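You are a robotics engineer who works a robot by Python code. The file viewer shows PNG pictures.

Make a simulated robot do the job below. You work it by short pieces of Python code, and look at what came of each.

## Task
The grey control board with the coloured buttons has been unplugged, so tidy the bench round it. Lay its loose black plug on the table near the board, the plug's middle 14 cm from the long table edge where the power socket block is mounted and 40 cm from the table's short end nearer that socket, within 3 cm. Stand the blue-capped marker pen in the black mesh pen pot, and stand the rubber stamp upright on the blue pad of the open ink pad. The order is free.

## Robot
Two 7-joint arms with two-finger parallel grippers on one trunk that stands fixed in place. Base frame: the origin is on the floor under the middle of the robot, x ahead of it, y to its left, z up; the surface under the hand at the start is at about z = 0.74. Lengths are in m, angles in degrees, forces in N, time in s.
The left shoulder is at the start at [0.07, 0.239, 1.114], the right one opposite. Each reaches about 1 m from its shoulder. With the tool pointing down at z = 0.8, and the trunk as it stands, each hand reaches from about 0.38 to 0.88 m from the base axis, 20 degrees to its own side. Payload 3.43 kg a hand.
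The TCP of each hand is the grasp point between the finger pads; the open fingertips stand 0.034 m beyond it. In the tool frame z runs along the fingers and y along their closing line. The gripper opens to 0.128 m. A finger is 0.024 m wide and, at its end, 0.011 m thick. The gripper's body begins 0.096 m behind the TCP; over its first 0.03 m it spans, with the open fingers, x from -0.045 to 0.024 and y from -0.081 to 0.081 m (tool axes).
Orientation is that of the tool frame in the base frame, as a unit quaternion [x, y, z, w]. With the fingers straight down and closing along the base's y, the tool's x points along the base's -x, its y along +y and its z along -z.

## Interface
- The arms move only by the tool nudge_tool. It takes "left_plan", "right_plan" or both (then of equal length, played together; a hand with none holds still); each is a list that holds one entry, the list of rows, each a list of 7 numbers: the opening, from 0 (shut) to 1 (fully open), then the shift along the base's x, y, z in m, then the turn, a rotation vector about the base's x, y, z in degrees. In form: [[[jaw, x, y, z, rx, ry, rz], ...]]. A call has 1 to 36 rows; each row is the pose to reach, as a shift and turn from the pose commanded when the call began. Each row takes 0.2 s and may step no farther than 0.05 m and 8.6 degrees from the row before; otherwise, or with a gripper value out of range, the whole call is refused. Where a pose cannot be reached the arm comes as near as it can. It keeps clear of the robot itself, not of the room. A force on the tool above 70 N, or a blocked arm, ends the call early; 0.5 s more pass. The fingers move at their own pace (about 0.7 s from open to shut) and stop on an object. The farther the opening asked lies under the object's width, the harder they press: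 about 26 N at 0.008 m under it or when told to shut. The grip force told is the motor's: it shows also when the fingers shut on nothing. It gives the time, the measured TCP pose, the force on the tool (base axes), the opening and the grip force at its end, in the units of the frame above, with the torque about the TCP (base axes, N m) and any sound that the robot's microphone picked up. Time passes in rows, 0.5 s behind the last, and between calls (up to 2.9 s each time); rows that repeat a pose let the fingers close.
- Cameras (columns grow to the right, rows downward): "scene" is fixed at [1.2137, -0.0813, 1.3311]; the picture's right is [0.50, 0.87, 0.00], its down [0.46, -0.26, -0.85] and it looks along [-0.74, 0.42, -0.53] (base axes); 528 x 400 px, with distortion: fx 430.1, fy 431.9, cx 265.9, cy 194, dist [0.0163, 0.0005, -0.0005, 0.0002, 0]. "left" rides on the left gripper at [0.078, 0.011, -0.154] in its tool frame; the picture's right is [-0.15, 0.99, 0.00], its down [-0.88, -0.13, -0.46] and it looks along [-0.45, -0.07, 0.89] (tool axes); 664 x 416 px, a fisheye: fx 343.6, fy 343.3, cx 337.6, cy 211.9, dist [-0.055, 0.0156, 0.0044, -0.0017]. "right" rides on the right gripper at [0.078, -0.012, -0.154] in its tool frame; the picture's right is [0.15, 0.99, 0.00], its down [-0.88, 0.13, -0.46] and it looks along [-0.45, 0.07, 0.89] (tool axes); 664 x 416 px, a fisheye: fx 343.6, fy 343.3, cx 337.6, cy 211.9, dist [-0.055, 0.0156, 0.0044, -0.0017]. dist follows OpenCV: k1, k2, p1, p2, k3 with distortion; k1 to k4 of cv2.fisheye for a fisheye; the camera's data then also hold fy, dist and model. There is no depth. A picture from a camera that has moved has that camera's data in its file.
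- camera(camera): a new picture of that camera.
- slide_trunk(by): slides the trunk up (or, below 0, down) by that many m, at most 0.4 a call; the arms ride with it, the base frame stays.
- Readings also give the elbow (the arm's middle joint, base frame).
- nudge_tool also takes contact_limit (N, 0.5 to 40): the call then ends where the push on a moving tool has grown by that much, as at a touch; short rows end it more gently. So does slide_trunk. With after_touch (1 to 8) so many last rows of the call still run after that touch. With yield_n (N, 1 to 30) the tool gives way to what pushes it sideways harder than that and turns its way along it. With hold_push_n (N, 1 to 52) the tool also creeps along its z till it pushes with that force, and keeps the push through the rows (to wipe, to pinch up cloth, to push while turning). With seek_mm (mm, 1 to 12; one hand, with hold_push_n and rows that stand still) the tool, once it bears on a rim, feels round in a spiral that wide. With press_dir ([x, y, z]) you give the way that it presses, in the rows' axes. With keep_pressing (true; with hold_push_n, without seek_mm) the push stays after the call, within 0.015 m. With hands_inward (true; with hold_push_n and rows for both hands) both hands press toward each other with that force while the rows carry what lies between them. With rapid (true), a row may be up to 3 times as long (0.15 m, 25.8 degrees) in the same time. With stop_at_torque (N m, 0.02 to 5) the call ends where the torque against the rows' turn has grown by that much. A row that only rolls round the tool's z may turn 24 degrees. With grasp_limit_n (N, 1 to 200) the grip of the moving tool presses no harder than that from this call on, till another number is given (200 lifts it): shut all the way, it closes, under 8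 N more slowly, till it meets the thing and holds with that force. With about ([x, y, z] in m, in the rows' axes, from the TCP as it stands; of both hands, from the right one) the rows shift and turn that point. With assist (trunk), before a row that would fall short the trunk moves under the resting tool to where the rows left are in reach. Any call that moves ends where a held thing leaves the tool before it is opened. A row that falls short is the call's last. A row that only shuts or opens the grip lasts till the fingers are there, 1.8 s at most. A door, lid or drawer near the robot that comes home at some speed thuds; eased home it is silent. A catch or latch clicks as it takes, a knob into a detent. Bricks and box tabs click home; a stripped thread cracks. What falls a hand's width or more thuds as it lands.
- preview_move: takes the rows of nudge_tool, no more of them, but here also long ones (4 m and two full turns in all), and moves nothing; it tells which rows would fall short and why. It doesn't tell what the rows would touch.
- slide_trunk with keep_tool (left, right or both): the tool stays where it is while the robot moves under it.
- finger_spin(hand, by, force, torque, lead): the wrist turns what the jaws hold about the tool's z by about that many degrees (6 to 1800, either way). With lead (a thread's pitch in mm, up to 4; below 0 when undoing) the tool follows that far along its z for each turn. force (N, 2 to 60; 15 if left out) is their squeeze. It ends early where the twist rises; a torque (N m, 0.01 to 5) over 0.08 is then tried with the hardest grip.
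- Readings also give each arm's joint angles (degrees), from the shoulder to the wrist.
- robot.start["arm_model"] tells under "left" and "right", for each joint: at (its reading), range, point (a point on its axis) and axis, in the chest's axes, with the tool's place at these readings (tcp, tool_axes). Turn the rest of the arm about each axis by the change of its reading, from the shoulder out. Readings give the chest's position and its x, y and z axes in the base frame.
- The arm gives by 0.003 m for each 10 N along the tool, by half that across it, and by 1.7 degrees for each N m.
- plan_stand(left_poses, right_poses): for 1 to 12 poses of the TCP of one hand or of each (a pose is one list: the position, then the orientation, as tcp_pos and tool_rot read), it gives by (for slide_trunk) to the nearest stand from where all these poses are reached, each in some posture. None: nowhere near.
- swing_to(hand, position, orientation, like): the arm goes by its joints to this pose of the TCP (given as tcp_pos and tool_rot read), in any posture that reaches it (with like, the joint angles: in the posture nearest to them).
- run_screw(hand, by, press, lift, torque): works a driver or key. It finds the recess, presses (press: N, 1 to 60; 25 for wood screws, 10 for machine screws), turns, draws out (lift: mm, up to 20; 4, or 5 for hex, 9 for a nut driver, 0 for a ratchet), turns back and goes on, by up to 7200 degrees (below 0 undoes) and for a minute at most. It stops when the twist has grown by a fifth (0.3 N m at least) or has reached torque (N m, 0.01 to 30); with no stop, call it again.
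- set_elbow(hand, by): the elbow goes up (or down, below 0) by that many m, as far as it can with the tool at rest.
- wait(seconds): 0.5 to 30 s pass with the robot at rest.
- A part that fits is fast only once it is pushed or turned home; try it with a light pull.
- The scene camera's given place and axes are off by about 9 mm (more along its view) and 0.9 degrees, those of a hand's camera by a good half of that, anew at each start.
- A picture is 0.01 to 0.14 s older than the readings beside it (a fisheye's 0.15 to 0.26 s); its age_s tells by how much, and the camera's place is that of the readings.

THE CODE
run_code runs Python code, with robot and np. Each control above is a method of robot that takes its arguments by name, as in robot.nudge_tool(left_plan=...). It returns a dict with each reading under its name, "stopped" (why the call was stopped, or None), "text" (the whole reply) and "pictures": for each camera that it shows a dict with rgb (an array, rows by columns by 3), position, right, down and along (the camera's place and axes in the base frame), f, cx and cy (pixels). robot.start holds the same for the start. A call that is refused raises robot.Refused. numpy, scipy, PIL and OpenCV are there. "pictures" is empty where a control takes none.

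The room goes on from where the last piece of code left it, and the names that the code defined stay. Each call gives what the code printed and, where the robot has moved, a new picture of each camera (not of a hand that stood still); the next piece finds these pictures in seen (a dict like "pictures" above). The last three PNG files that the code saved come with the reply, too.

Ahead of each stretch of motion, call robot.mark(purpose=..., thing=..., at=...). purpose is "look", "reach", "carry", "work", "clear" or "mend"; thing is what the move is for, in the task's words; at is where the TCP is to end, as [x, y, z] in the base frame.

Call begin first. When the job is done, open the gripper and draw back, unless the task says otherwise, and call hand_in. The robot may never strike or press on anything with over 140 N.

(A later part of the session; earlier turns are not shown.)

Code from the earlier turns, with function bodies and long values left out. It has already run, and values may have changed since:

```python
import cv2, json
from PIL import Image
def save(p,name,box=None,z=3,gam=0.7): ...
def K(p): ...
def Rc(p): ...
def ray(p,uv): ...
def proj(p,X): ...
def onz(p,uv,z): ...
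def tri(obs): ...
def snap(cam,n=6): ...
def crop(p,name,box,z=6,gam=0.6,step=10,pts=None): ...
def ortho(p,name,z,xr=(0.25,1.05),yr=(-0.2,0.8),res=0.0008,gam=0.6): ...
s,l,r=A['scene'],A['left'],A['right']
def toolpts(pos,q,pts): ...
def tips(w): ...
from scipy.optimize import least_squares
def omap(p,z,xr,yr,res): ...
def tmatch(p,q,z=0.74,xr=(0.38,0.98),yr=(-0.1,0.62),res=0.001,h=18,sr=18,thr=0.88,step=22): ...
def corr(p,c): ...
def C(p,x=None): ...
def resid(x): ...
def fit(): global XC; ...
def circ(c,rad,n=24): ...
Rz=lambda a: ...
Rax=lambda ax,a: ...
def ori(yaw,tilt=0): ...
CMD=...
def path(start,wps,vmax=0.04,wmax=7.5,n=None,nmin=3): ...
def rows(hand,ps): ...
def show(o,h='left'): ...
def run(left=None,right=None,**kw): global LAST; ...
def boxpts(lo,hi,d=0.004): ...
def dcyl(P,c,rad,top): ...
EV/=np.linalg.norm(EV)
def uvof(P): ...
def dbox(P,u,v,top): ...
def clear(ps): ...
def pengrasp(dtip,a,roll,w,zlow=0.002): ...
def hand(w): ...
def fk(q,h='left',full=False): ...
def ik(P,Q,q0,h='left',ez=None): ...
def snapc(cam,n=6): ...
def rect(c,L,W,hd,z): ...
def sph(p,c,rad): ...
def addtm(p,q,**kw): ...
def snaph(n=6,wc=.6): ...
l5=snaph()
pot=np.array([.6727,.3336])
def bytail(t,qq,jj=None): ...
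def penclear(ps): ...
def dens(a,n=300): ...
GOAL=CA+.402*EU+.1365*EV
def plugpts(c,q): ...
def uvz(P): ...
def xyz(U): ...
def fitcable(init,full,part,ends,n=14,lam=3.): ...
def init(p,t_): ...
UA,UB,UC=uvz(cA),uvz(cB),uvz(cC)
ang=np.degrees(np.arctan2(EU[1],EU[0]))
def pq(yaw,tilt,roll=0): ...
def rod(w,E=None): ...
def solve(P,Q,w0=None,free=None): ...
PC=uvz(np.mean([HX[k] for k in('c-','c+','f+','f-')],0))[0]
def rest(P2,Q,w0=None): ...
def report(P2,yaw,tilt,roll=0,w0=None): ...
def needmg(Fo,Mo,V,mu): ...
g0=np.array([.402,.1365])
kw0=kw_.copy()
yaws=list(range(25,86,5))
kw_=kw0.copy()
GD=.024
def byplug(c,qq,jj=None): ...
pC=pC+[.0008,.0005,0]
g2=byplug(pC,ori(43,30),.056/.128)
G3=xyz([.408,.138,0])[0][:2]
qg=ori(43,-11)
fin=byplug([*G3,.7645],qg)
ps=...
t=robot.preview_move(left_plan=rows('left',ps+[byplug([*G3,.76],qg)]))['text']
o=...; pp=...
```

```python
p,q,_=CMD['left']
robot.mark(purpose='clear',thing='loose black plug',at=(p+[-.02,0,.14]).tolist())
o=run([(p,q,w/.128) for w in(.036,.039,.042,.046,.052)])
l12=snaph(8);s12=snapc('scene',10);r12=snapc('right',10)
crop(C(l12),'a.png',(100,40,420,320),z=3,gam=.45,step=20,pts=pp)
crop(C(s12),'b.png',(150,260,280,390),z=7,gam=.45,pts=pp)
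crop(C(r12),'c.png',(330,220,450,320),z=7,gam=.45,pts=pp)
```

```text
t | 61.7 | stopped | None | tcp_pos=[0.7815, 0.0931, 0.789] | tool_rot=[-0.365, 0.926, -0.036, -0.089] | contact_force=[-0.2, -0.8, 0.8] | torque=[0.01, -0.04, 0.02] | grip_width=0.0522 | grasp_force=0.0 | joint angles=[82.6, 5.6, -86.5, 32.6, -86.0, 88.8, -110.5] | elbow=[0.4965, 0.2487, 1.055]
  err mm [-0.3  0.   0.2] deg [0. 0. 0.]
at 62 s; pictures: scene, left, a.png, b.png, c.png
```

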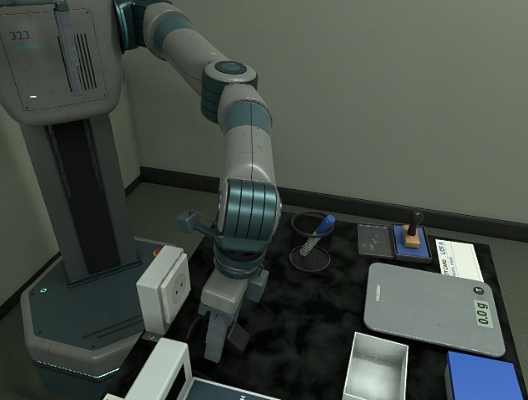

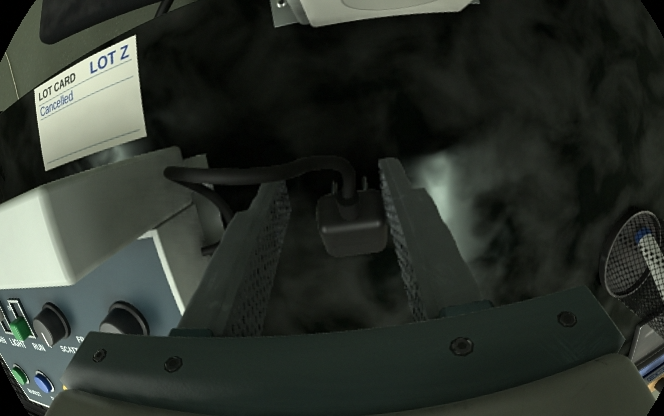

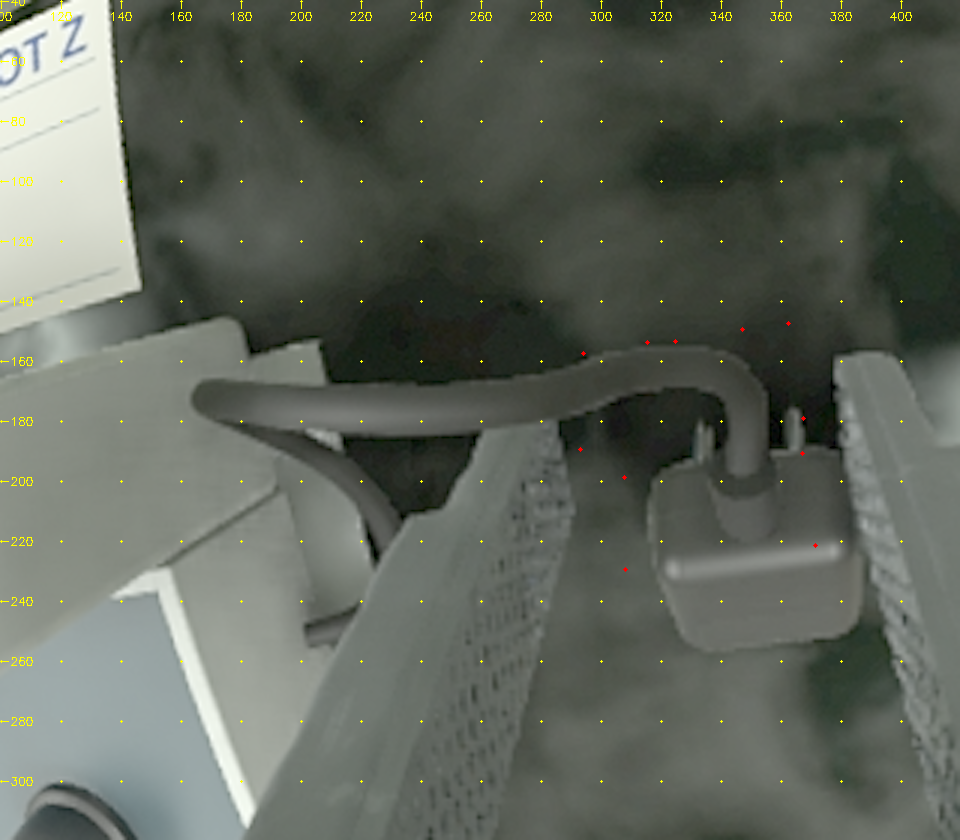

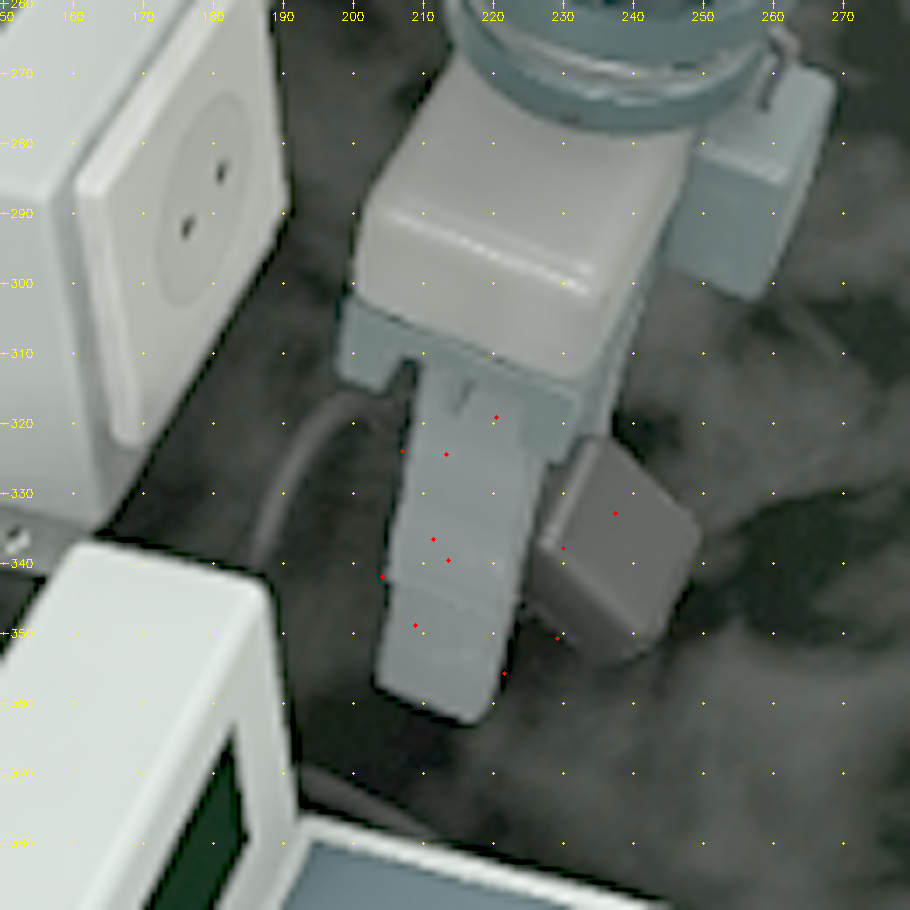

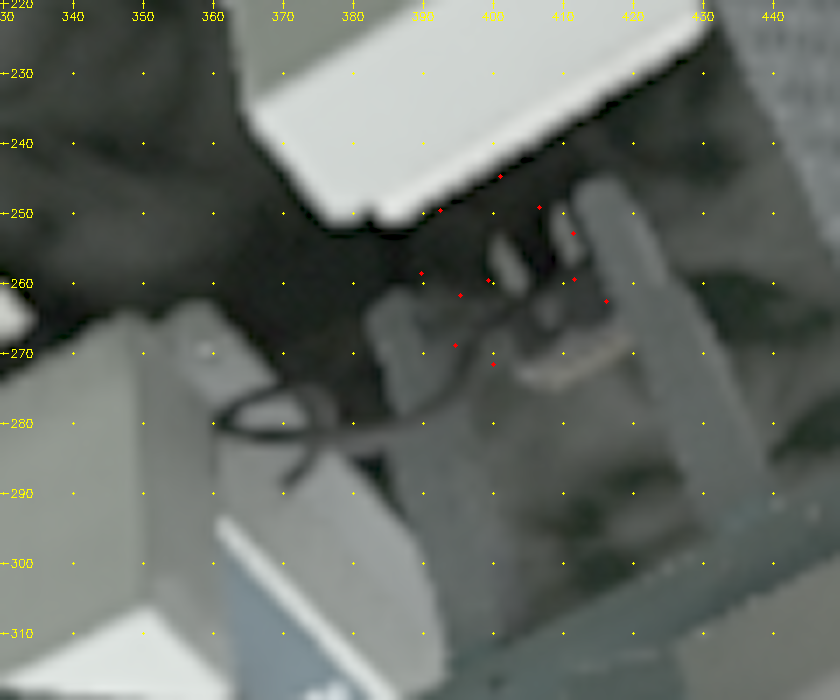

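```python
def rbox(rad=.003):
    d=np.array([[np.cos(a)*np.cos(b),np.sin(a)*np.cos(b),np.sin(b)] for a in np.linspace(0,np.pi/2,4) for b in np.linspace(0,np.pi/2,4)])
    return np.concatenate([(np.array([.018,.018,.011])-rad+rad*d)*[a,b,c] for a in(-1,1) for b in(-1,1) for c in(-1,1)])
RB=rbox()
def bq(yaw,tilt,roll=0): return Rz(ang)*pq(yaw,tilt,roll)
def hull(p,x): return cv2.convexHull(proj(p,x[:3]+bq(*x[3:6]).apply(RB)).astype(np.float32))
def fitplug(x0,sil,ptsobs=()):
    def f(x):
        o_=[]
        for p,uvs in sil:
            h=hull(p,x);o_+=[cv2.pointPolygonTest(h,(float(u),float(v)),True) for u,v in uvs]
        for p,L,uv in ptsobs: o_+=list(proj(p,x[:3]+bq(*x[3:6]).apply(L))[0]-uv)
        return np.r_[o_,(x[3:]-x0[3:])/20]
    sc_=np.array([.001]*3+[1]*3)
    so=least_squares(lambda y:f(x0+(y-10)*sc_),np.full(6,10.),diff_step=1e-2);x=x0+(so.x-10)*sc_
    d=uvz(x[:3])[0];print('plug uvz',d.round(4),'angles',x[3:].round(1),'rms',np.sqrt(np.mean(so.fun**2)).round(2),'off goal mm',((d[:2]-g0)*1e3).round(1));return x
def outl(p,x):
    X=x[:3]+bq(*x[3:6]).apply(RB);i=cv2.convexHull(proj(p,X).astype(np.float32),returnPoints=False).ravel()
    return np.r_[X[i],x[:3]+bq(*x[3:6]).apply([[0,.0095,-.03],[0,-.0095,-.03],[-.032,0,.004]])]
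xD=fitplug(np.r_[xyz([.398,.162,.021])[0],43,-49,0],
 [(C(l12),[(316,208),(318,230),(326,250),(336,256.5),(360,254.5),(380,251),(386,241),(372,188),(322,196)]),(C(s12),[(235,321.7),(243,327.5),(249.5,336),(246,344),(242,352),(236,354),(229,350)])],
 [(C(l12),[0,.0095,-.03],(364,175)),(C(l12),[0,-.0095,-.03],(334,180))])
print('fingers uv',uvz(p+q.apply([[-.012,.026,.02],[-.012,-.026,.02]])).round(4))
crop(C(l12),'a.png',(250,120,420,290),z=5,gam=.45,step=20,pts=outl(C(l12),xD))
crop(C(s12),'b.png',(190,300,270,380),z=9,gam=.45,pts=outl(C(s12),xD))
PD=uvz(xD[:3])[0][:2]
for P in(PD,g0,g0+[-.008,0],g0+[0,-.01]):
    w=None
    for yaw in(35,40,45,50,55,60): w=report(tuple(P.round(3)),yaw,-49,0,w)
```

```text
plug uvz [0.4006 0.158  0.0237] angles [ 43.5 -44.7   1.1] rms 1.05 off goal mm [-1.4 21.5]
fingers uv [[0.3821 0.1505 0.0263]
 [0.434  0.1484 0.0264]]
(np.float64(0.401), np.float64(0.158)) 35 -49 0 E 5.6 [  54.   39. -134.] sup x -22.0 4.0  | mu 0.34 cop  -22  -30 mz -0.4 | mu 0.26 cop  -17  -23 mz -0.2 | mu 0.18 cop  -11  -15 mz -0.0 umax 0.483 zmin 0.009
(np.float64(0.401), np.float64(0.158)) 40 -49 0 E 5.6 [  40.   53. -127.] sup x -22.0 4.0  | mu 0.36 cop  -28  -23 mz -0.8 | mu 0.27 cop  -21  -17 mz -0.9 | mu 0.18 cop  -14  -12 mz -1.0 umax 0.484 zmin 0.009
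(np.float64(0.401), np.float64(0.158)) 45 -49 0 E 5.8 [  29.   70. -121.] sup x -22.0 4.0  | mu 0.42 cop  -33  -14 mz -1.2 | mu 0.31 cop  -25  -11 mz -1.6 | mu 0.21 cop  -17   -7 mz -2.1 umax 0.486 zmin 0.009
(np.float64(0.401), np.float64(0.158)) 50 -49 0 E 6.1 [  21.   87. -115.] sup x -22.0 4.0  | mu 0.51 cop  -38   -5 mz -1.6 | mu 0.38 cop  -28   -4 mz -2.4 | mu 0.25 cop  -19   -2 mz -3.2 umax 0.487 zmin 0.009
(np.float64(0.401), np.float64(0.158)) 55 -49 0 E 6.6 [  16.  106. -110.] sup x -22.0 4.0  | mu 0.63 cop  -42    5 mz -2.1 | mu 0.47 cop  -31    4 mz -3.3 | mu 0.31 cop  -20    3 mz -4.4 umax 0.489 zmin 0.009
(np.float64(0.401), np.float64(0.158)) 60 -49 0 E 7.3 [  13.  125. -105.] sup x -22.0 4.0  | mu 0.76 cop  -44   17 mz -2.6 | mu 0.56 cop  -32   12 mz -4.2 | mu 0.36 cop  -21    8 mz -5.6 umax 0.490 zmin 0.009
(np.float64(0.402), np.float64(0.136)) 35 -49 0 E 7.6 [ 118.   43. -150.] sup x -22.0 4.0  | mu 0.60 cop    4  -34 mz 0.1 | mu 0.46 cop    3  -26 mz 1.0 | mu 0.32 cop    2  -18 mz 2.0 umax 0.486 zmin 0.009
(np.float64(0.402), np.float64(0.136)) 40 -49 0 E 7.3 [ 101.   51. -143.] sup x -22.0 4.0  | mu 0.56 cop   -3  -29 mz -0.2 | mu 0.43 cop   -2  -23 mz 0.5 | mu 0.30 cop   -1  -16 mz 1.2 umax 0.487 zmin 0.009
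(np.float64(0.402), np.float64(0.136)) 45 -49 0 E 7.1 [  86.   61. -136.] sup x -22.0 4.0  | mu 0.54 cop   -9  -24 mz -0.5 | mu 0.41 cop   -7  -18 mz -0.1 | mu 0.28 cop   -5  -13 mz 0.3 umax 0.489 zmin 0.009
(np.float64(0.402), np.float64(0.136)) 50 -49 0 E 7.1 [  73.   74. -129.] sup x -22.0 4.0  | mu 0.55 cop  -14  -18 mz -0.8 | mu 0.42 cop  -11  -13 mz -0.7 | mu 0.28 cop   -7   -9 mz -0.7 umax 0.490 zmin 0.009
(np.float64(0.402), np.float64(0.136)) 55 -49 0 E 7.2 [  63.   88. -122.] sup x -22.0 4.0  | mu 0.59 cop  -19  -10 mz -1.2 | mu 0.45 cop  -14   -8 mz -1.4 | mu 0.30 cop  -10   -5 mz -1.7 umax 0.491 zmin 0.009
(np.float64(0.402), np.float64(0.136)) 60 -49 0 E 7.5 [  55.  103. -116.] sup x -22.0 4.0  | mu 0.66 cop  -23   -1 mz -1.6 | mu 0.49 cop  -17   -1 mz -2.2 | mu 0.33 cop  -11   -1 mz -2.8 umax 0.493 zmin 0.009
(np.float64(0.394), np.float64(0.136)) 35 -49 0 E 7.6 [ 137.  -11. -165.] sup x -22.0 4.0  | mu 0.61 cop    8  -50 mz -0.5 | mu 0.48 cop    6  -39 mz 0.9 | mu 0.34 cop    4  -28 mz 2.5 umax 0.482 zmin 0.009
(np.float64(0.394), np.float64(0.136)) 40 -49 0 E 7.2 [ 115.   -2. -158.] sup x -22.0 4.0  | mu 0.53 cop    0  -46 mz -0.7 | mu 0.42 cop    0  -36 mz 0.4 | mu 0.29 cop    0  -25 mz 1.7 umax 0.483 zmin 0.009
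(np.float64(0.394), np.float64(0.136)) 45 -49 0 E 6.8 [  96.    9. -150.] sup x -22.0 4.0  | mu 0.46 cop   -7  -41 mz -1.0 | mu 0.36 cop   -5  -32 mz -0.1 | mu 0.25 cop   -4  -22 mz 0.8 umax 0.484 zmin 0.009
(np.float64(0.394), np.float64(0.136)) 50 -49 0 E 6.7 [  79.   22. -143.] sup x -22.0 4.0  | mu 0.40 cop  -14  -35 mz -1.3 | mu 0.31 cop  -10  -27 mz -0.7 | mu 0.21 cop   -7  -19 mz -0.1 umax 0.486 zmin 0.009
(np.float64(0.394), np.float64(0.136)) 55 -49 0 E 6.6 [  64.   37. -136.] sup x -22.0 4.0  | mu 0.38 cop  -20  -29 mz -1.7 | mu 0.29 cop  -15  -22 mz -1.4 | mu 0.20 cop  -10  -15 mz -1.2 umax 0.487 zmin 0.009
(np.float64(0.394), np.float64(0.136)) 60 -49 0 E 6.8 [  52.   54. -129.] sup x -22.0 4.0  | mu 0.40 cop  -25  -21 mz -2.1 | mu 0.30 cop  -19  -16 mz -2.2 | mu 0.20 cop  -13  -11 mz -2.2 umax 0.488 zmin 0.009
(np.float64(0.402), np.float64(0.126)) 35 -49 0 E 9.0 [ 154.   36. -162.] sup x -22.0 4.0  | mu 0.71 cop   16  -38 mz -0.0 | mu 0.56 cop   12  -30 mz 1.3 | mu 0.39 cop    9  -21 mz 2.8 umax 0.486 zmin 0.009
(np.float64(0.402), np.float64(0.126)) 40 -49 0 E 8.5 [ 135.   41. -155.] sup x -22.0 4.0  | mu 0.66 cop    9  -35 mz -0.2 | mu 0.51 cop    7  -27 mz 0.9 | mu 0.36 cop    5  -19 mz 2.1 umax 0.488 zmin 0.009
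(np.float64(0.402), np.float64(0.126)) 45 -49 0 E 8.1 [ 118.   48. -147.] sup x -22.0 4.0  | mu 0.61 cop    3  -31 mz -0.4 | mu 0.48 cop    2  -24 mz 0.4 | mu 0.33 cop    2  -17 mz 1.3 umax 0.489 zmin 0.009
(np.float64(0.402), np.float64(0.126)) 50 -49 0 E 7.9 [ 102.   58. -140.] sup x -22.0 4.0  | mu 0.59 cop   -3  -26 mz -0.7 | mu 0.45 cop   -2  -20 mz -0.1 | mu 0.31 cop   -2  -14 mz 0.5 umax 0.490 zmin 0.009
(np.float64(0.402), np.float64(0.126)) 55 -49 0 E 7.8 [  88.   70. -133.] sup x -22.0 4.0  | mu 0.58 cop   -8  -20 mz -1.0 | mu 0.45 cop   -6  -15 mz -0.7 | mu 0.30 cop   -4  -10 mz -0.4 umax 0.492 zmin 0.009
(np.float64(0.402), np.float64(0.126)) 60 -49 0 E 7.9 [  77.   83. -126.] sup x -22.0 4.0  | mu 0.61 cop  -13  -13 mz -1.4 | mu 0.46 cop  -10  -10 mz -1.4 | mu 0.31 cop   -7   -7 mz -1.4 umax 0.493 zmin 0.009
at 62 s; pictures: a.png, b.png
```

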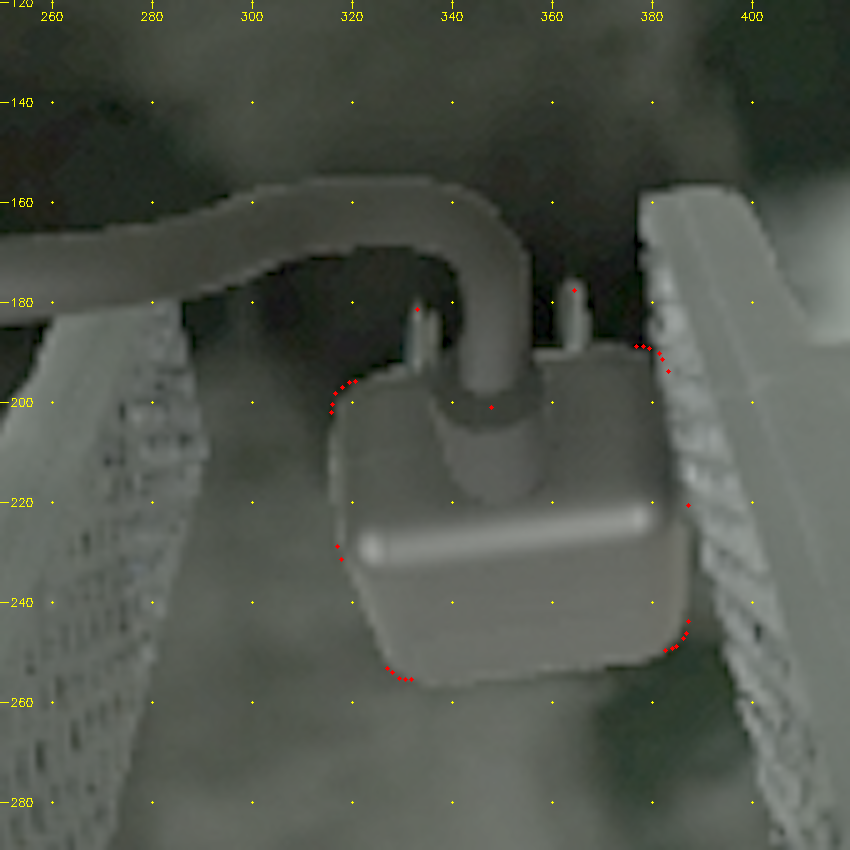

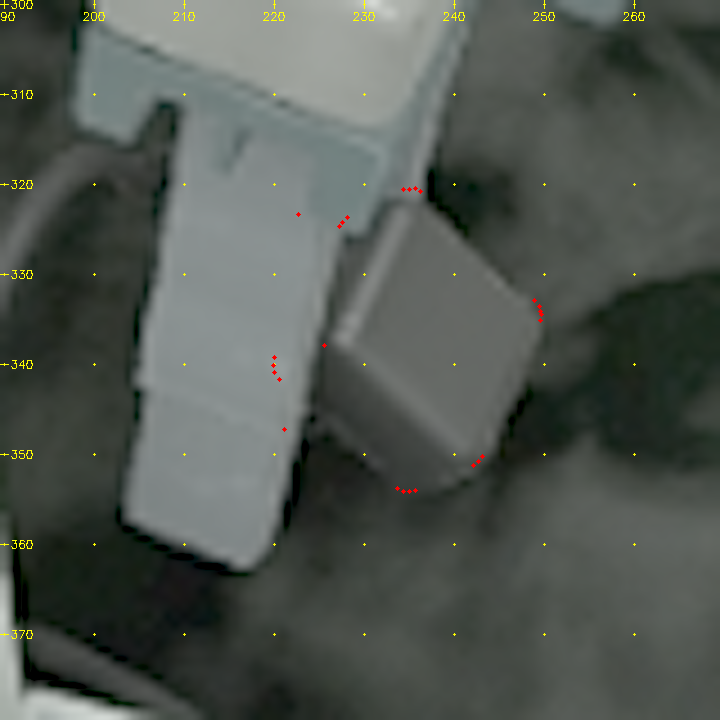

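```python
o=run([(p,q,w/.128) for w in(.056,.060,.065,.070)])
l13=snaph(8);s13=snapc('scene',10);r13=snapc('right',10)
crop(C(l13),'a.png',(140,120,440,300),z=4,gam=.45,step=20,pts=outl(C(l13),xD))
crop(C(s13),'b.png',(170,300,270,380),z=9,gam=.45,pts=outl(C(s13),xD))
```

```text
t | 62.9 | stopped | None | tcp_pos=[0.7814, 0.0933, 0.789] | tool_rot=[-0.364, 0.926, -0.034, -0.091] | contact_force=[-0.8, 0.0, -0.2] | torque=[-0.02, 0.01, -0.02] | grip_width=0.07 | grasp_force=0.2 | joint angles=[82.6, 5.4, -86.5, 32.2, -86.0, 88.9, -110.7] | elbow=[0.4975, 0.247, 1.0546]
  err mm [-0.4  0.2  0.2] deg [ 0.12  0.29 -0.13]
at 63 s; pictures: scene, left, a.png, b.png
```

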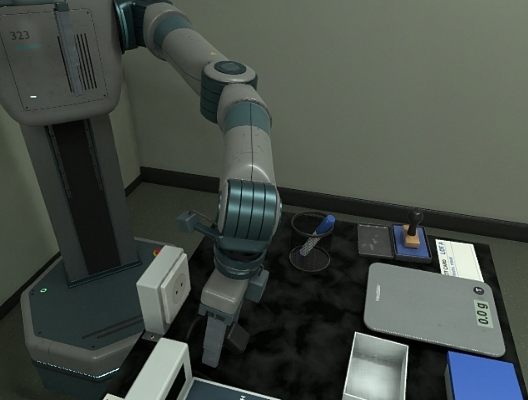

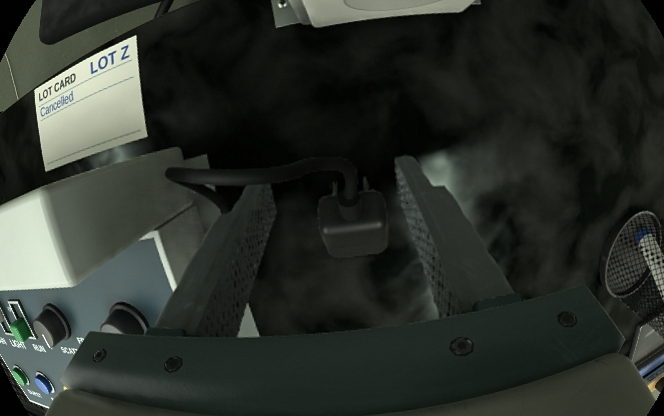

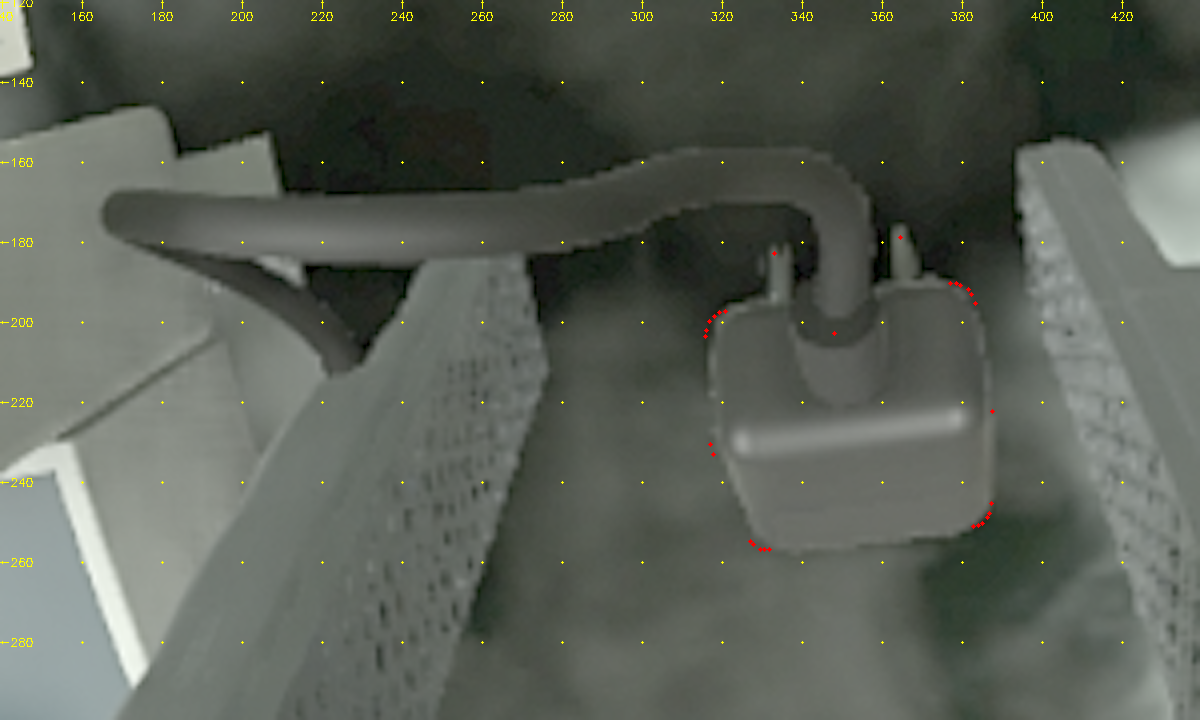

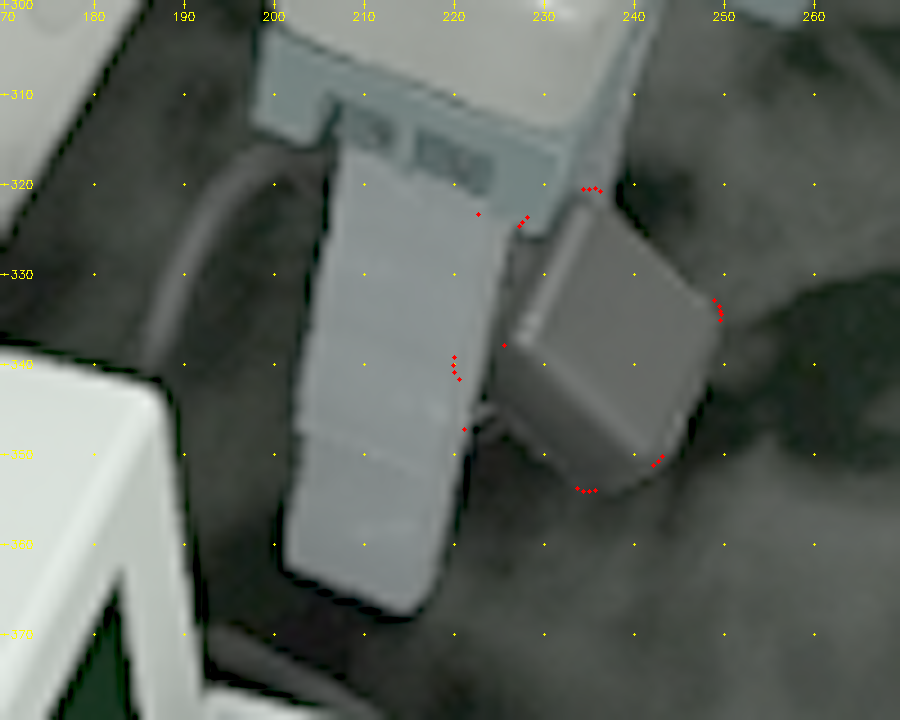

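```python
def orthouv(p,name,ur,vr,z=None,res=.0003,gam=.45,pts=None):
    us=np.arange(*ur,res);vs=np.arange(*vr,res);U,V=np.meshgrid(us,vs)
    uv=proj(p,xyz(np.c_[U.ravel(),V.ravel(),np.full(U.size,z or 0)])).reshape(*U.shape,2).astype(np.float32)
    im=cv2.remap(np.array(p['rgb'],np.float32),uv[...,0],uv[...,1],cv2.INTER_CUBIC).clip(0,255)
    im=np.ascontiguousarray((255*(im/255.)**gam).astype(np.uint8))
    for u in np.arange(np.ceil(ur[0]/.02)*.02,ur[1],.02):
        i=int((u-ur[0])/res);cv2.putText(im,'%.2f'%u,(i-14,12),0,.4,(255,255,0),1)
        for v in np.arange(np.ceil(vr[0]/.01)*.01,vr[1],.01):
            j_=int((v-vr[0])/res);cv2.circle(im,(i,j_),1,(255,255,0),-1);cv2.putText(im,'%.2f'%v,(2,j_+4),0,.4,(255,255,0),1)
    Image.fromarray(im).save(name)
l13=snaph(20)
orthouv(C(l13),'a.png',(.3,.68),(-.04,.19))
orthouv(C(l5),'b.png',(-.02,.3),(-.03,.1))
orthouv(C(s),'c.png',(.3,.6),(-.04,.06))
```

```text
at 63 s; pictures: a.png, b.png, c.png
```

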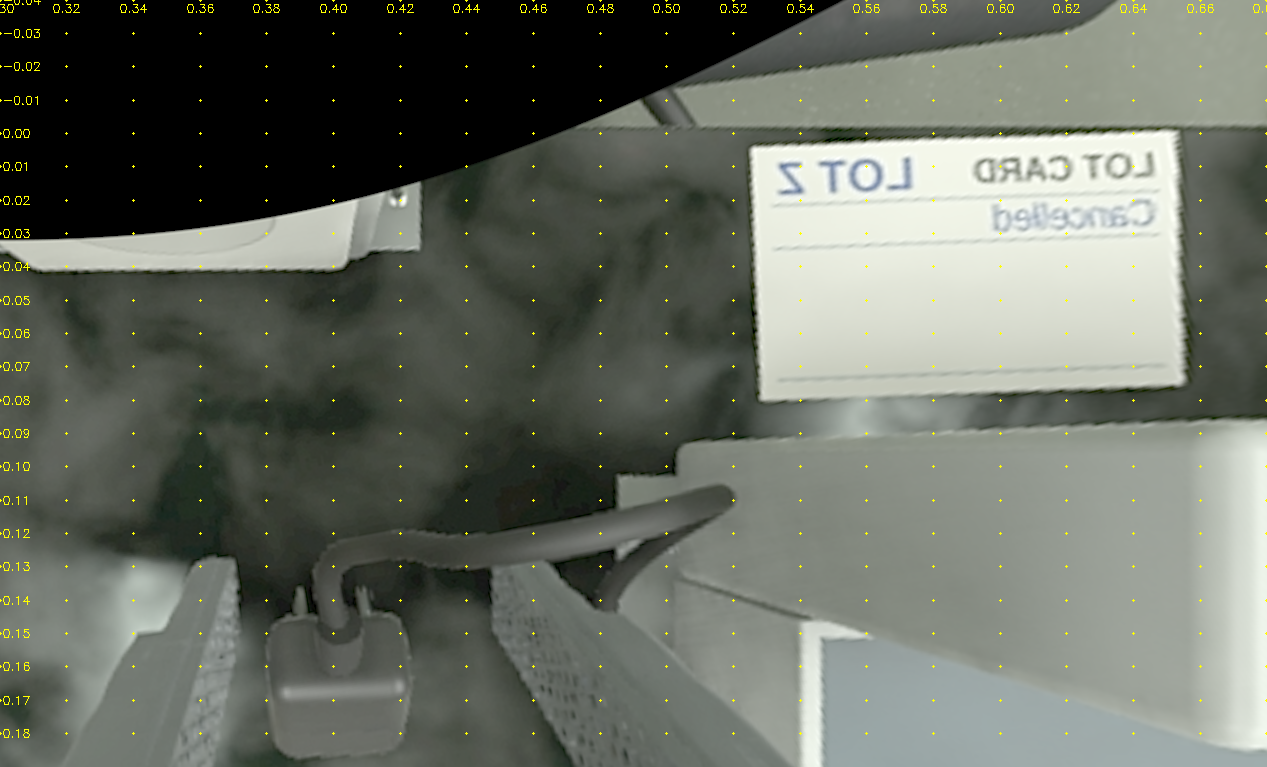

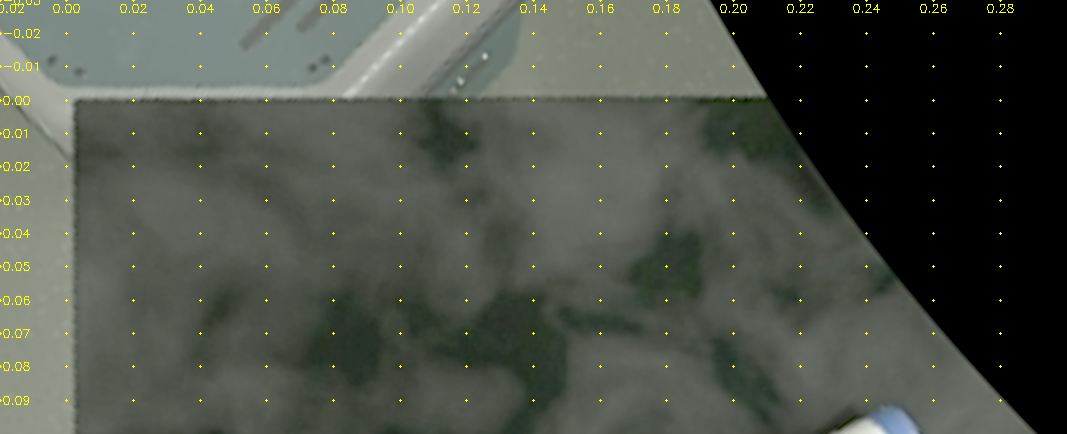

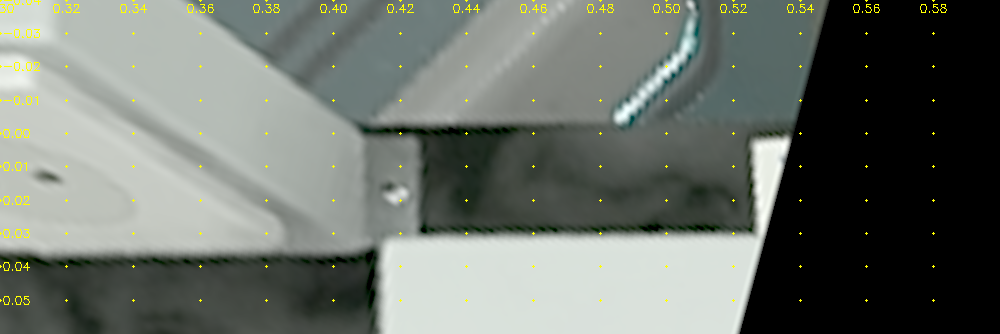

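```python
p,q,j=CMD['left'];ev=np.r_[EV,0]
end=(np.array([.71,.16,1.0]),ori(43,0),1.0)
ps=path(CMD['left'],[(p+ev*.014+[0,0,.05],ori(43,-7),j),(p+ev*.02+[0,0,.15],ori(43,0),j),end],vmax=.03)
t=robot.preview_move(left_plan=rows('left',ps))['text'];print(len(ps),clear(ps),t)
print([tuple((uvz(a+b_.apply([.012,-c_*.064,.034]))[0]*1e3).round().astype(int).tolist()) for a,b_,c_ in ps])
if 'every row' in t:
    robot.mark(purpose='clear',thing='loose black plug',at=end[0].tolist())
    o=run(ps)
    s14=snapc('scene',16);l14=snaph(8)
    crop(C(s14),'a.png',(170,295,270,380),z=9,gam=.45,pts=outl(C(s14),xD))
    crop(C(s14),'b.png',(270,190,500,300),z=6,gam=.6,pts=circ([*pot,.8345],.041))
```

```text
11 {'table': 0.0218, 'pot': 0.1371, 'socket': 0.0825, 'board': 0.0333, 'panel': 0.0407, 'stamp_on_pad': 0.344} every row is in reach
[(442, 125, 26), (442, 130, 44), (442, 136, 72), (442, 141, 99), (441, 144, 127), (433, 143, 153), (420, 139, 174), (405, 135, 193), (390, 130, 210), (379, 126, 220), (373, 124, 225)]
t | 66.6 | stopped | None | tcp_pos=[0.7108, 0.1572, 1.0025] | tool_rot=[-0.367, 0.93, 0.002, -0.001] | contact_force=[-0.4, 0.1, -0.3] | torque=[-0.04, 0.02, -0.01] | grip_width=0.128 | grasp_force=0.1 | joint angles=[99.2, 24.6, -85.2, 73.5, -84.4, 100.6, -87.2] | elbow=[0.4694, 0.3883, 1.176]
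  err mm [ 0.8 -2.8  2.5] deg [0.17 0.19 0.07]
at 67 s; pictures: scene, left, a.png, b.png
```

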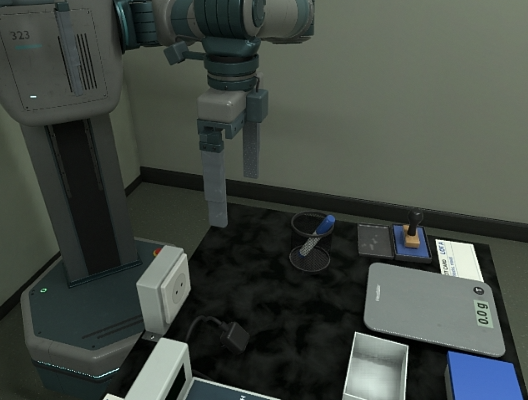

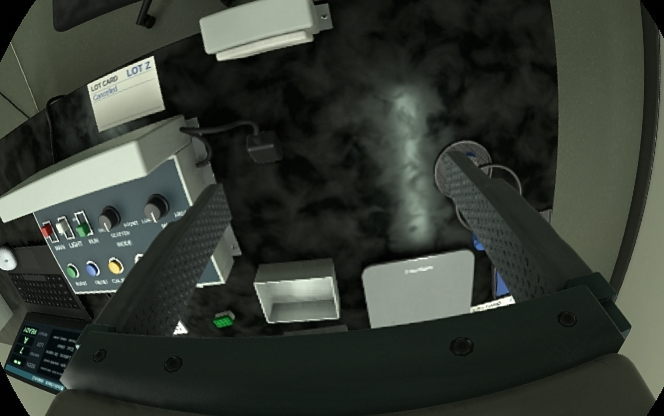

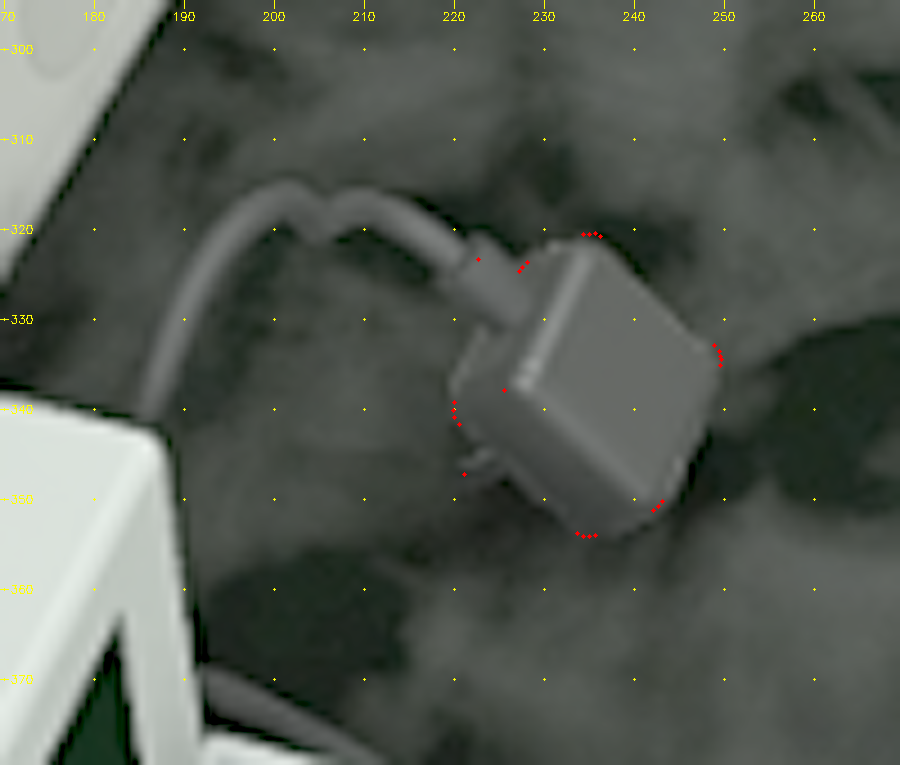

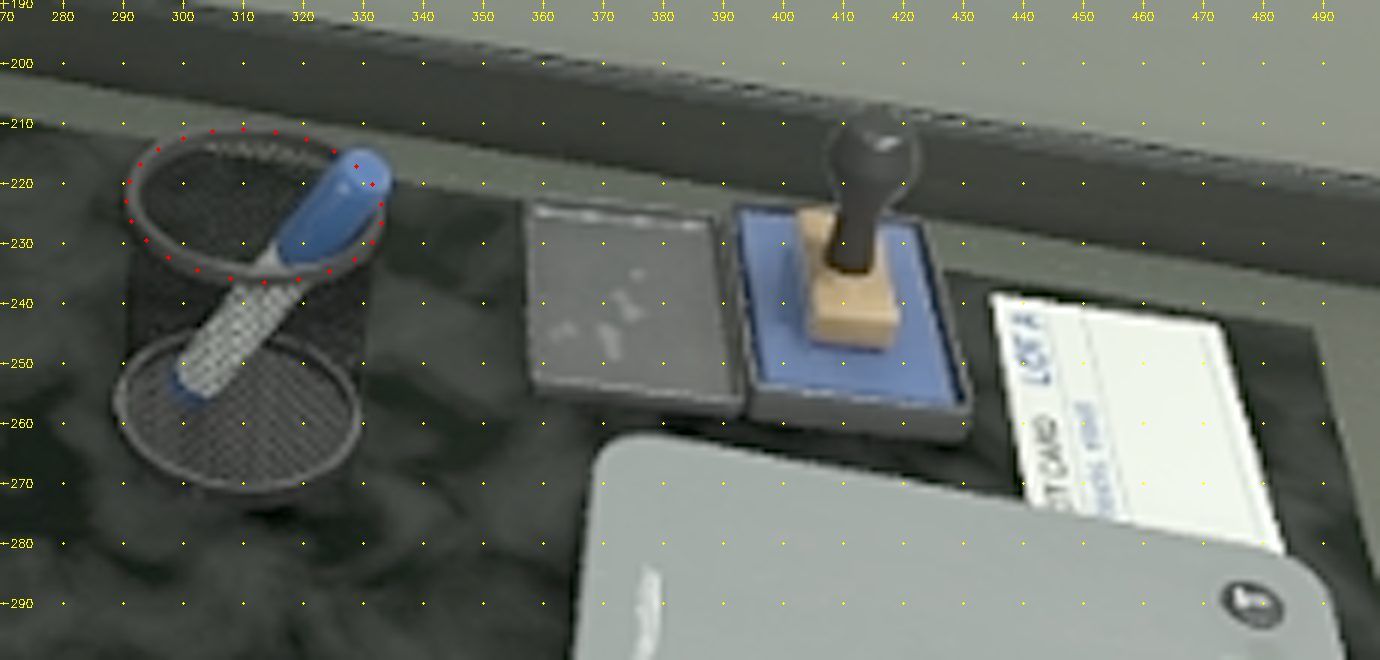

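```python
def shift(a,b,box):
    g=lambda p:cv2.GaussianBlur(np.array(p['rgb'],np.float32).mean(2),(0,0),.8)
    a,b=g(a),g(b);gy,gx=np.gradient(a);sl=np.s_[box[1]:box[3],box[0]:box[2]]
    M=np.c_[-gx[sl].ravel(),-gy[sl].ravel(),a[sl].ravel(),np.ones(a[sl].size)]
    return np.linalg.lstsq(M,b[sl].ravel(),rcond=None)[0].round(2)
print(shift(s12,s13,(239,322,254,340)),shift(s13,s14,(239,322,254,340)),'cable',shift(s12,s13,(182,318,196,337)),shift(s13,s14,(182,318,196,337)))
orthouv(C(l14),'a.png',(-.03,.55),(-.03,.22),res=.0004)
crop(C(l14),'b.png',(225,105,305,180),z=9,gam=.45,pts=outl(C(l14),xD))
d=np.abs(s14['rgb']-s['rgb']).mean(2);Image.fromarray(cv2.resize((d*5).clip(0,255).astype(np.uint8),None,fx=2,fy=2)).save('c.png')
```

```text
[-0.12 -0.09  1.02 -0.88] [-0.11 -0.11  0.98  1.91] cable [-0.05  0.06  0.99 -0.05] [ 0.37 -0.28  1.38  0.19]
at 67 s; pictures: a.png, b.png, c.png
```

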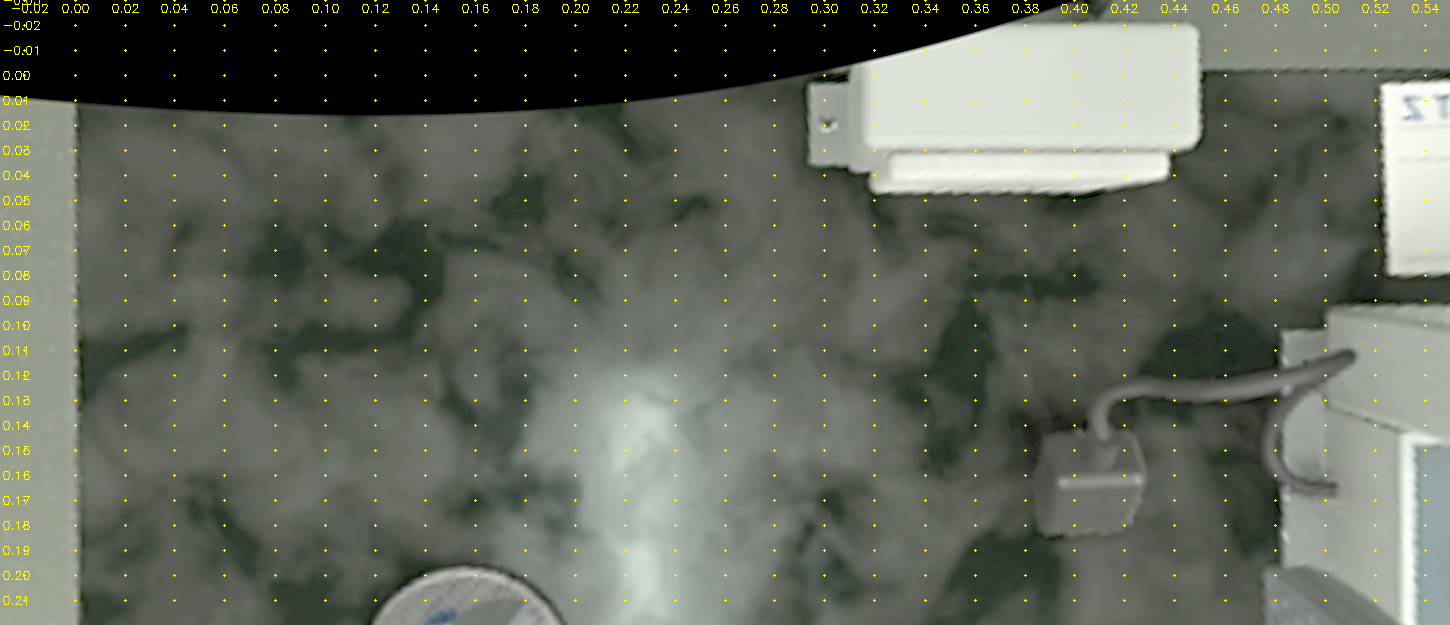

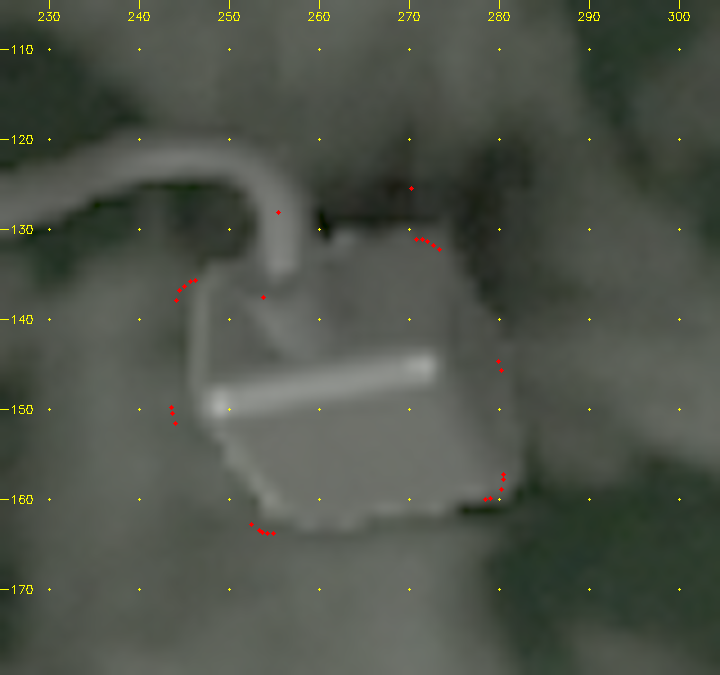

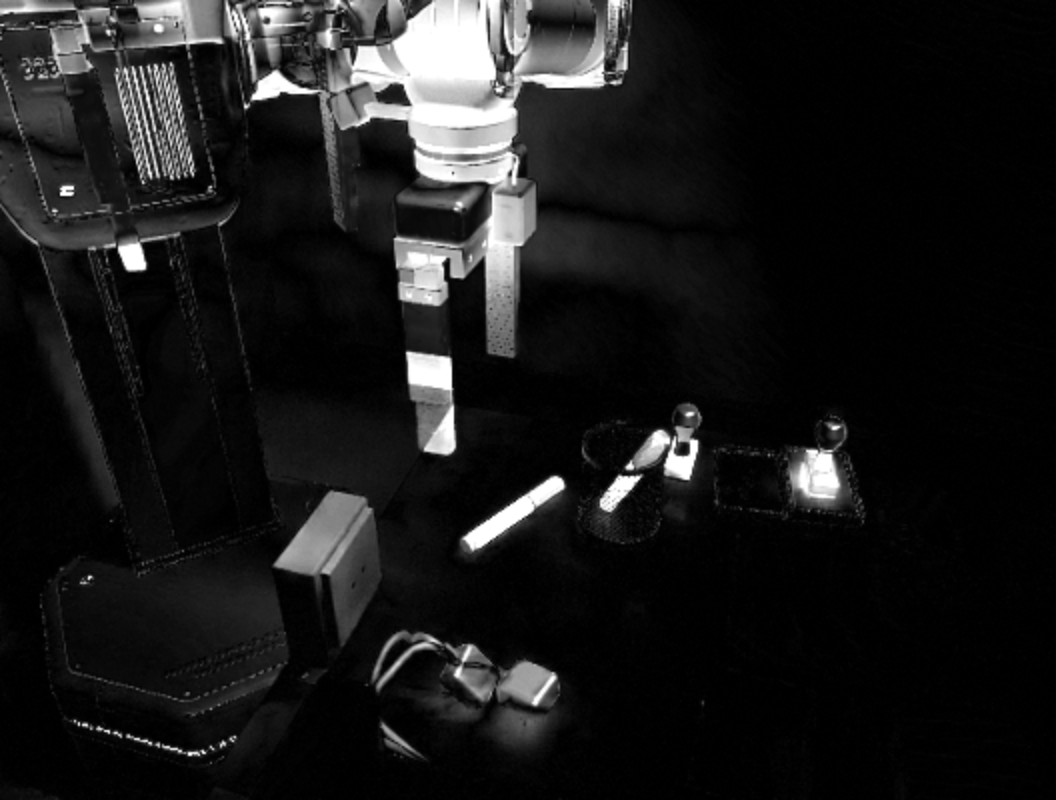

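```python
o=robot.wait(seconds=6)
s15=snapc('scene',16);l15=snapc('left',8)
print(shift(s14,s15,(216,316,254,358)),shift(l14,l15,(242,128,286,166)),'pen',shift(s14,s15,(300,210,338,258)),'stamp',shift(s14,s15,(400,206,425,250)))
```

```text
[ 0. -0.  1.  0.] [ 0.66 -0.21  0.96  0.9 ] pen [ 0. -0.  1.  0.] stamp [-0.    0.    1.   -0.02]
at 73 s; pictures: scene
```

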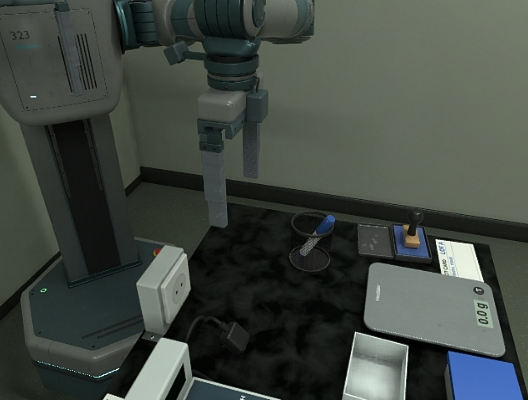

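Request:
hand_in()

```text
Handed in.
```

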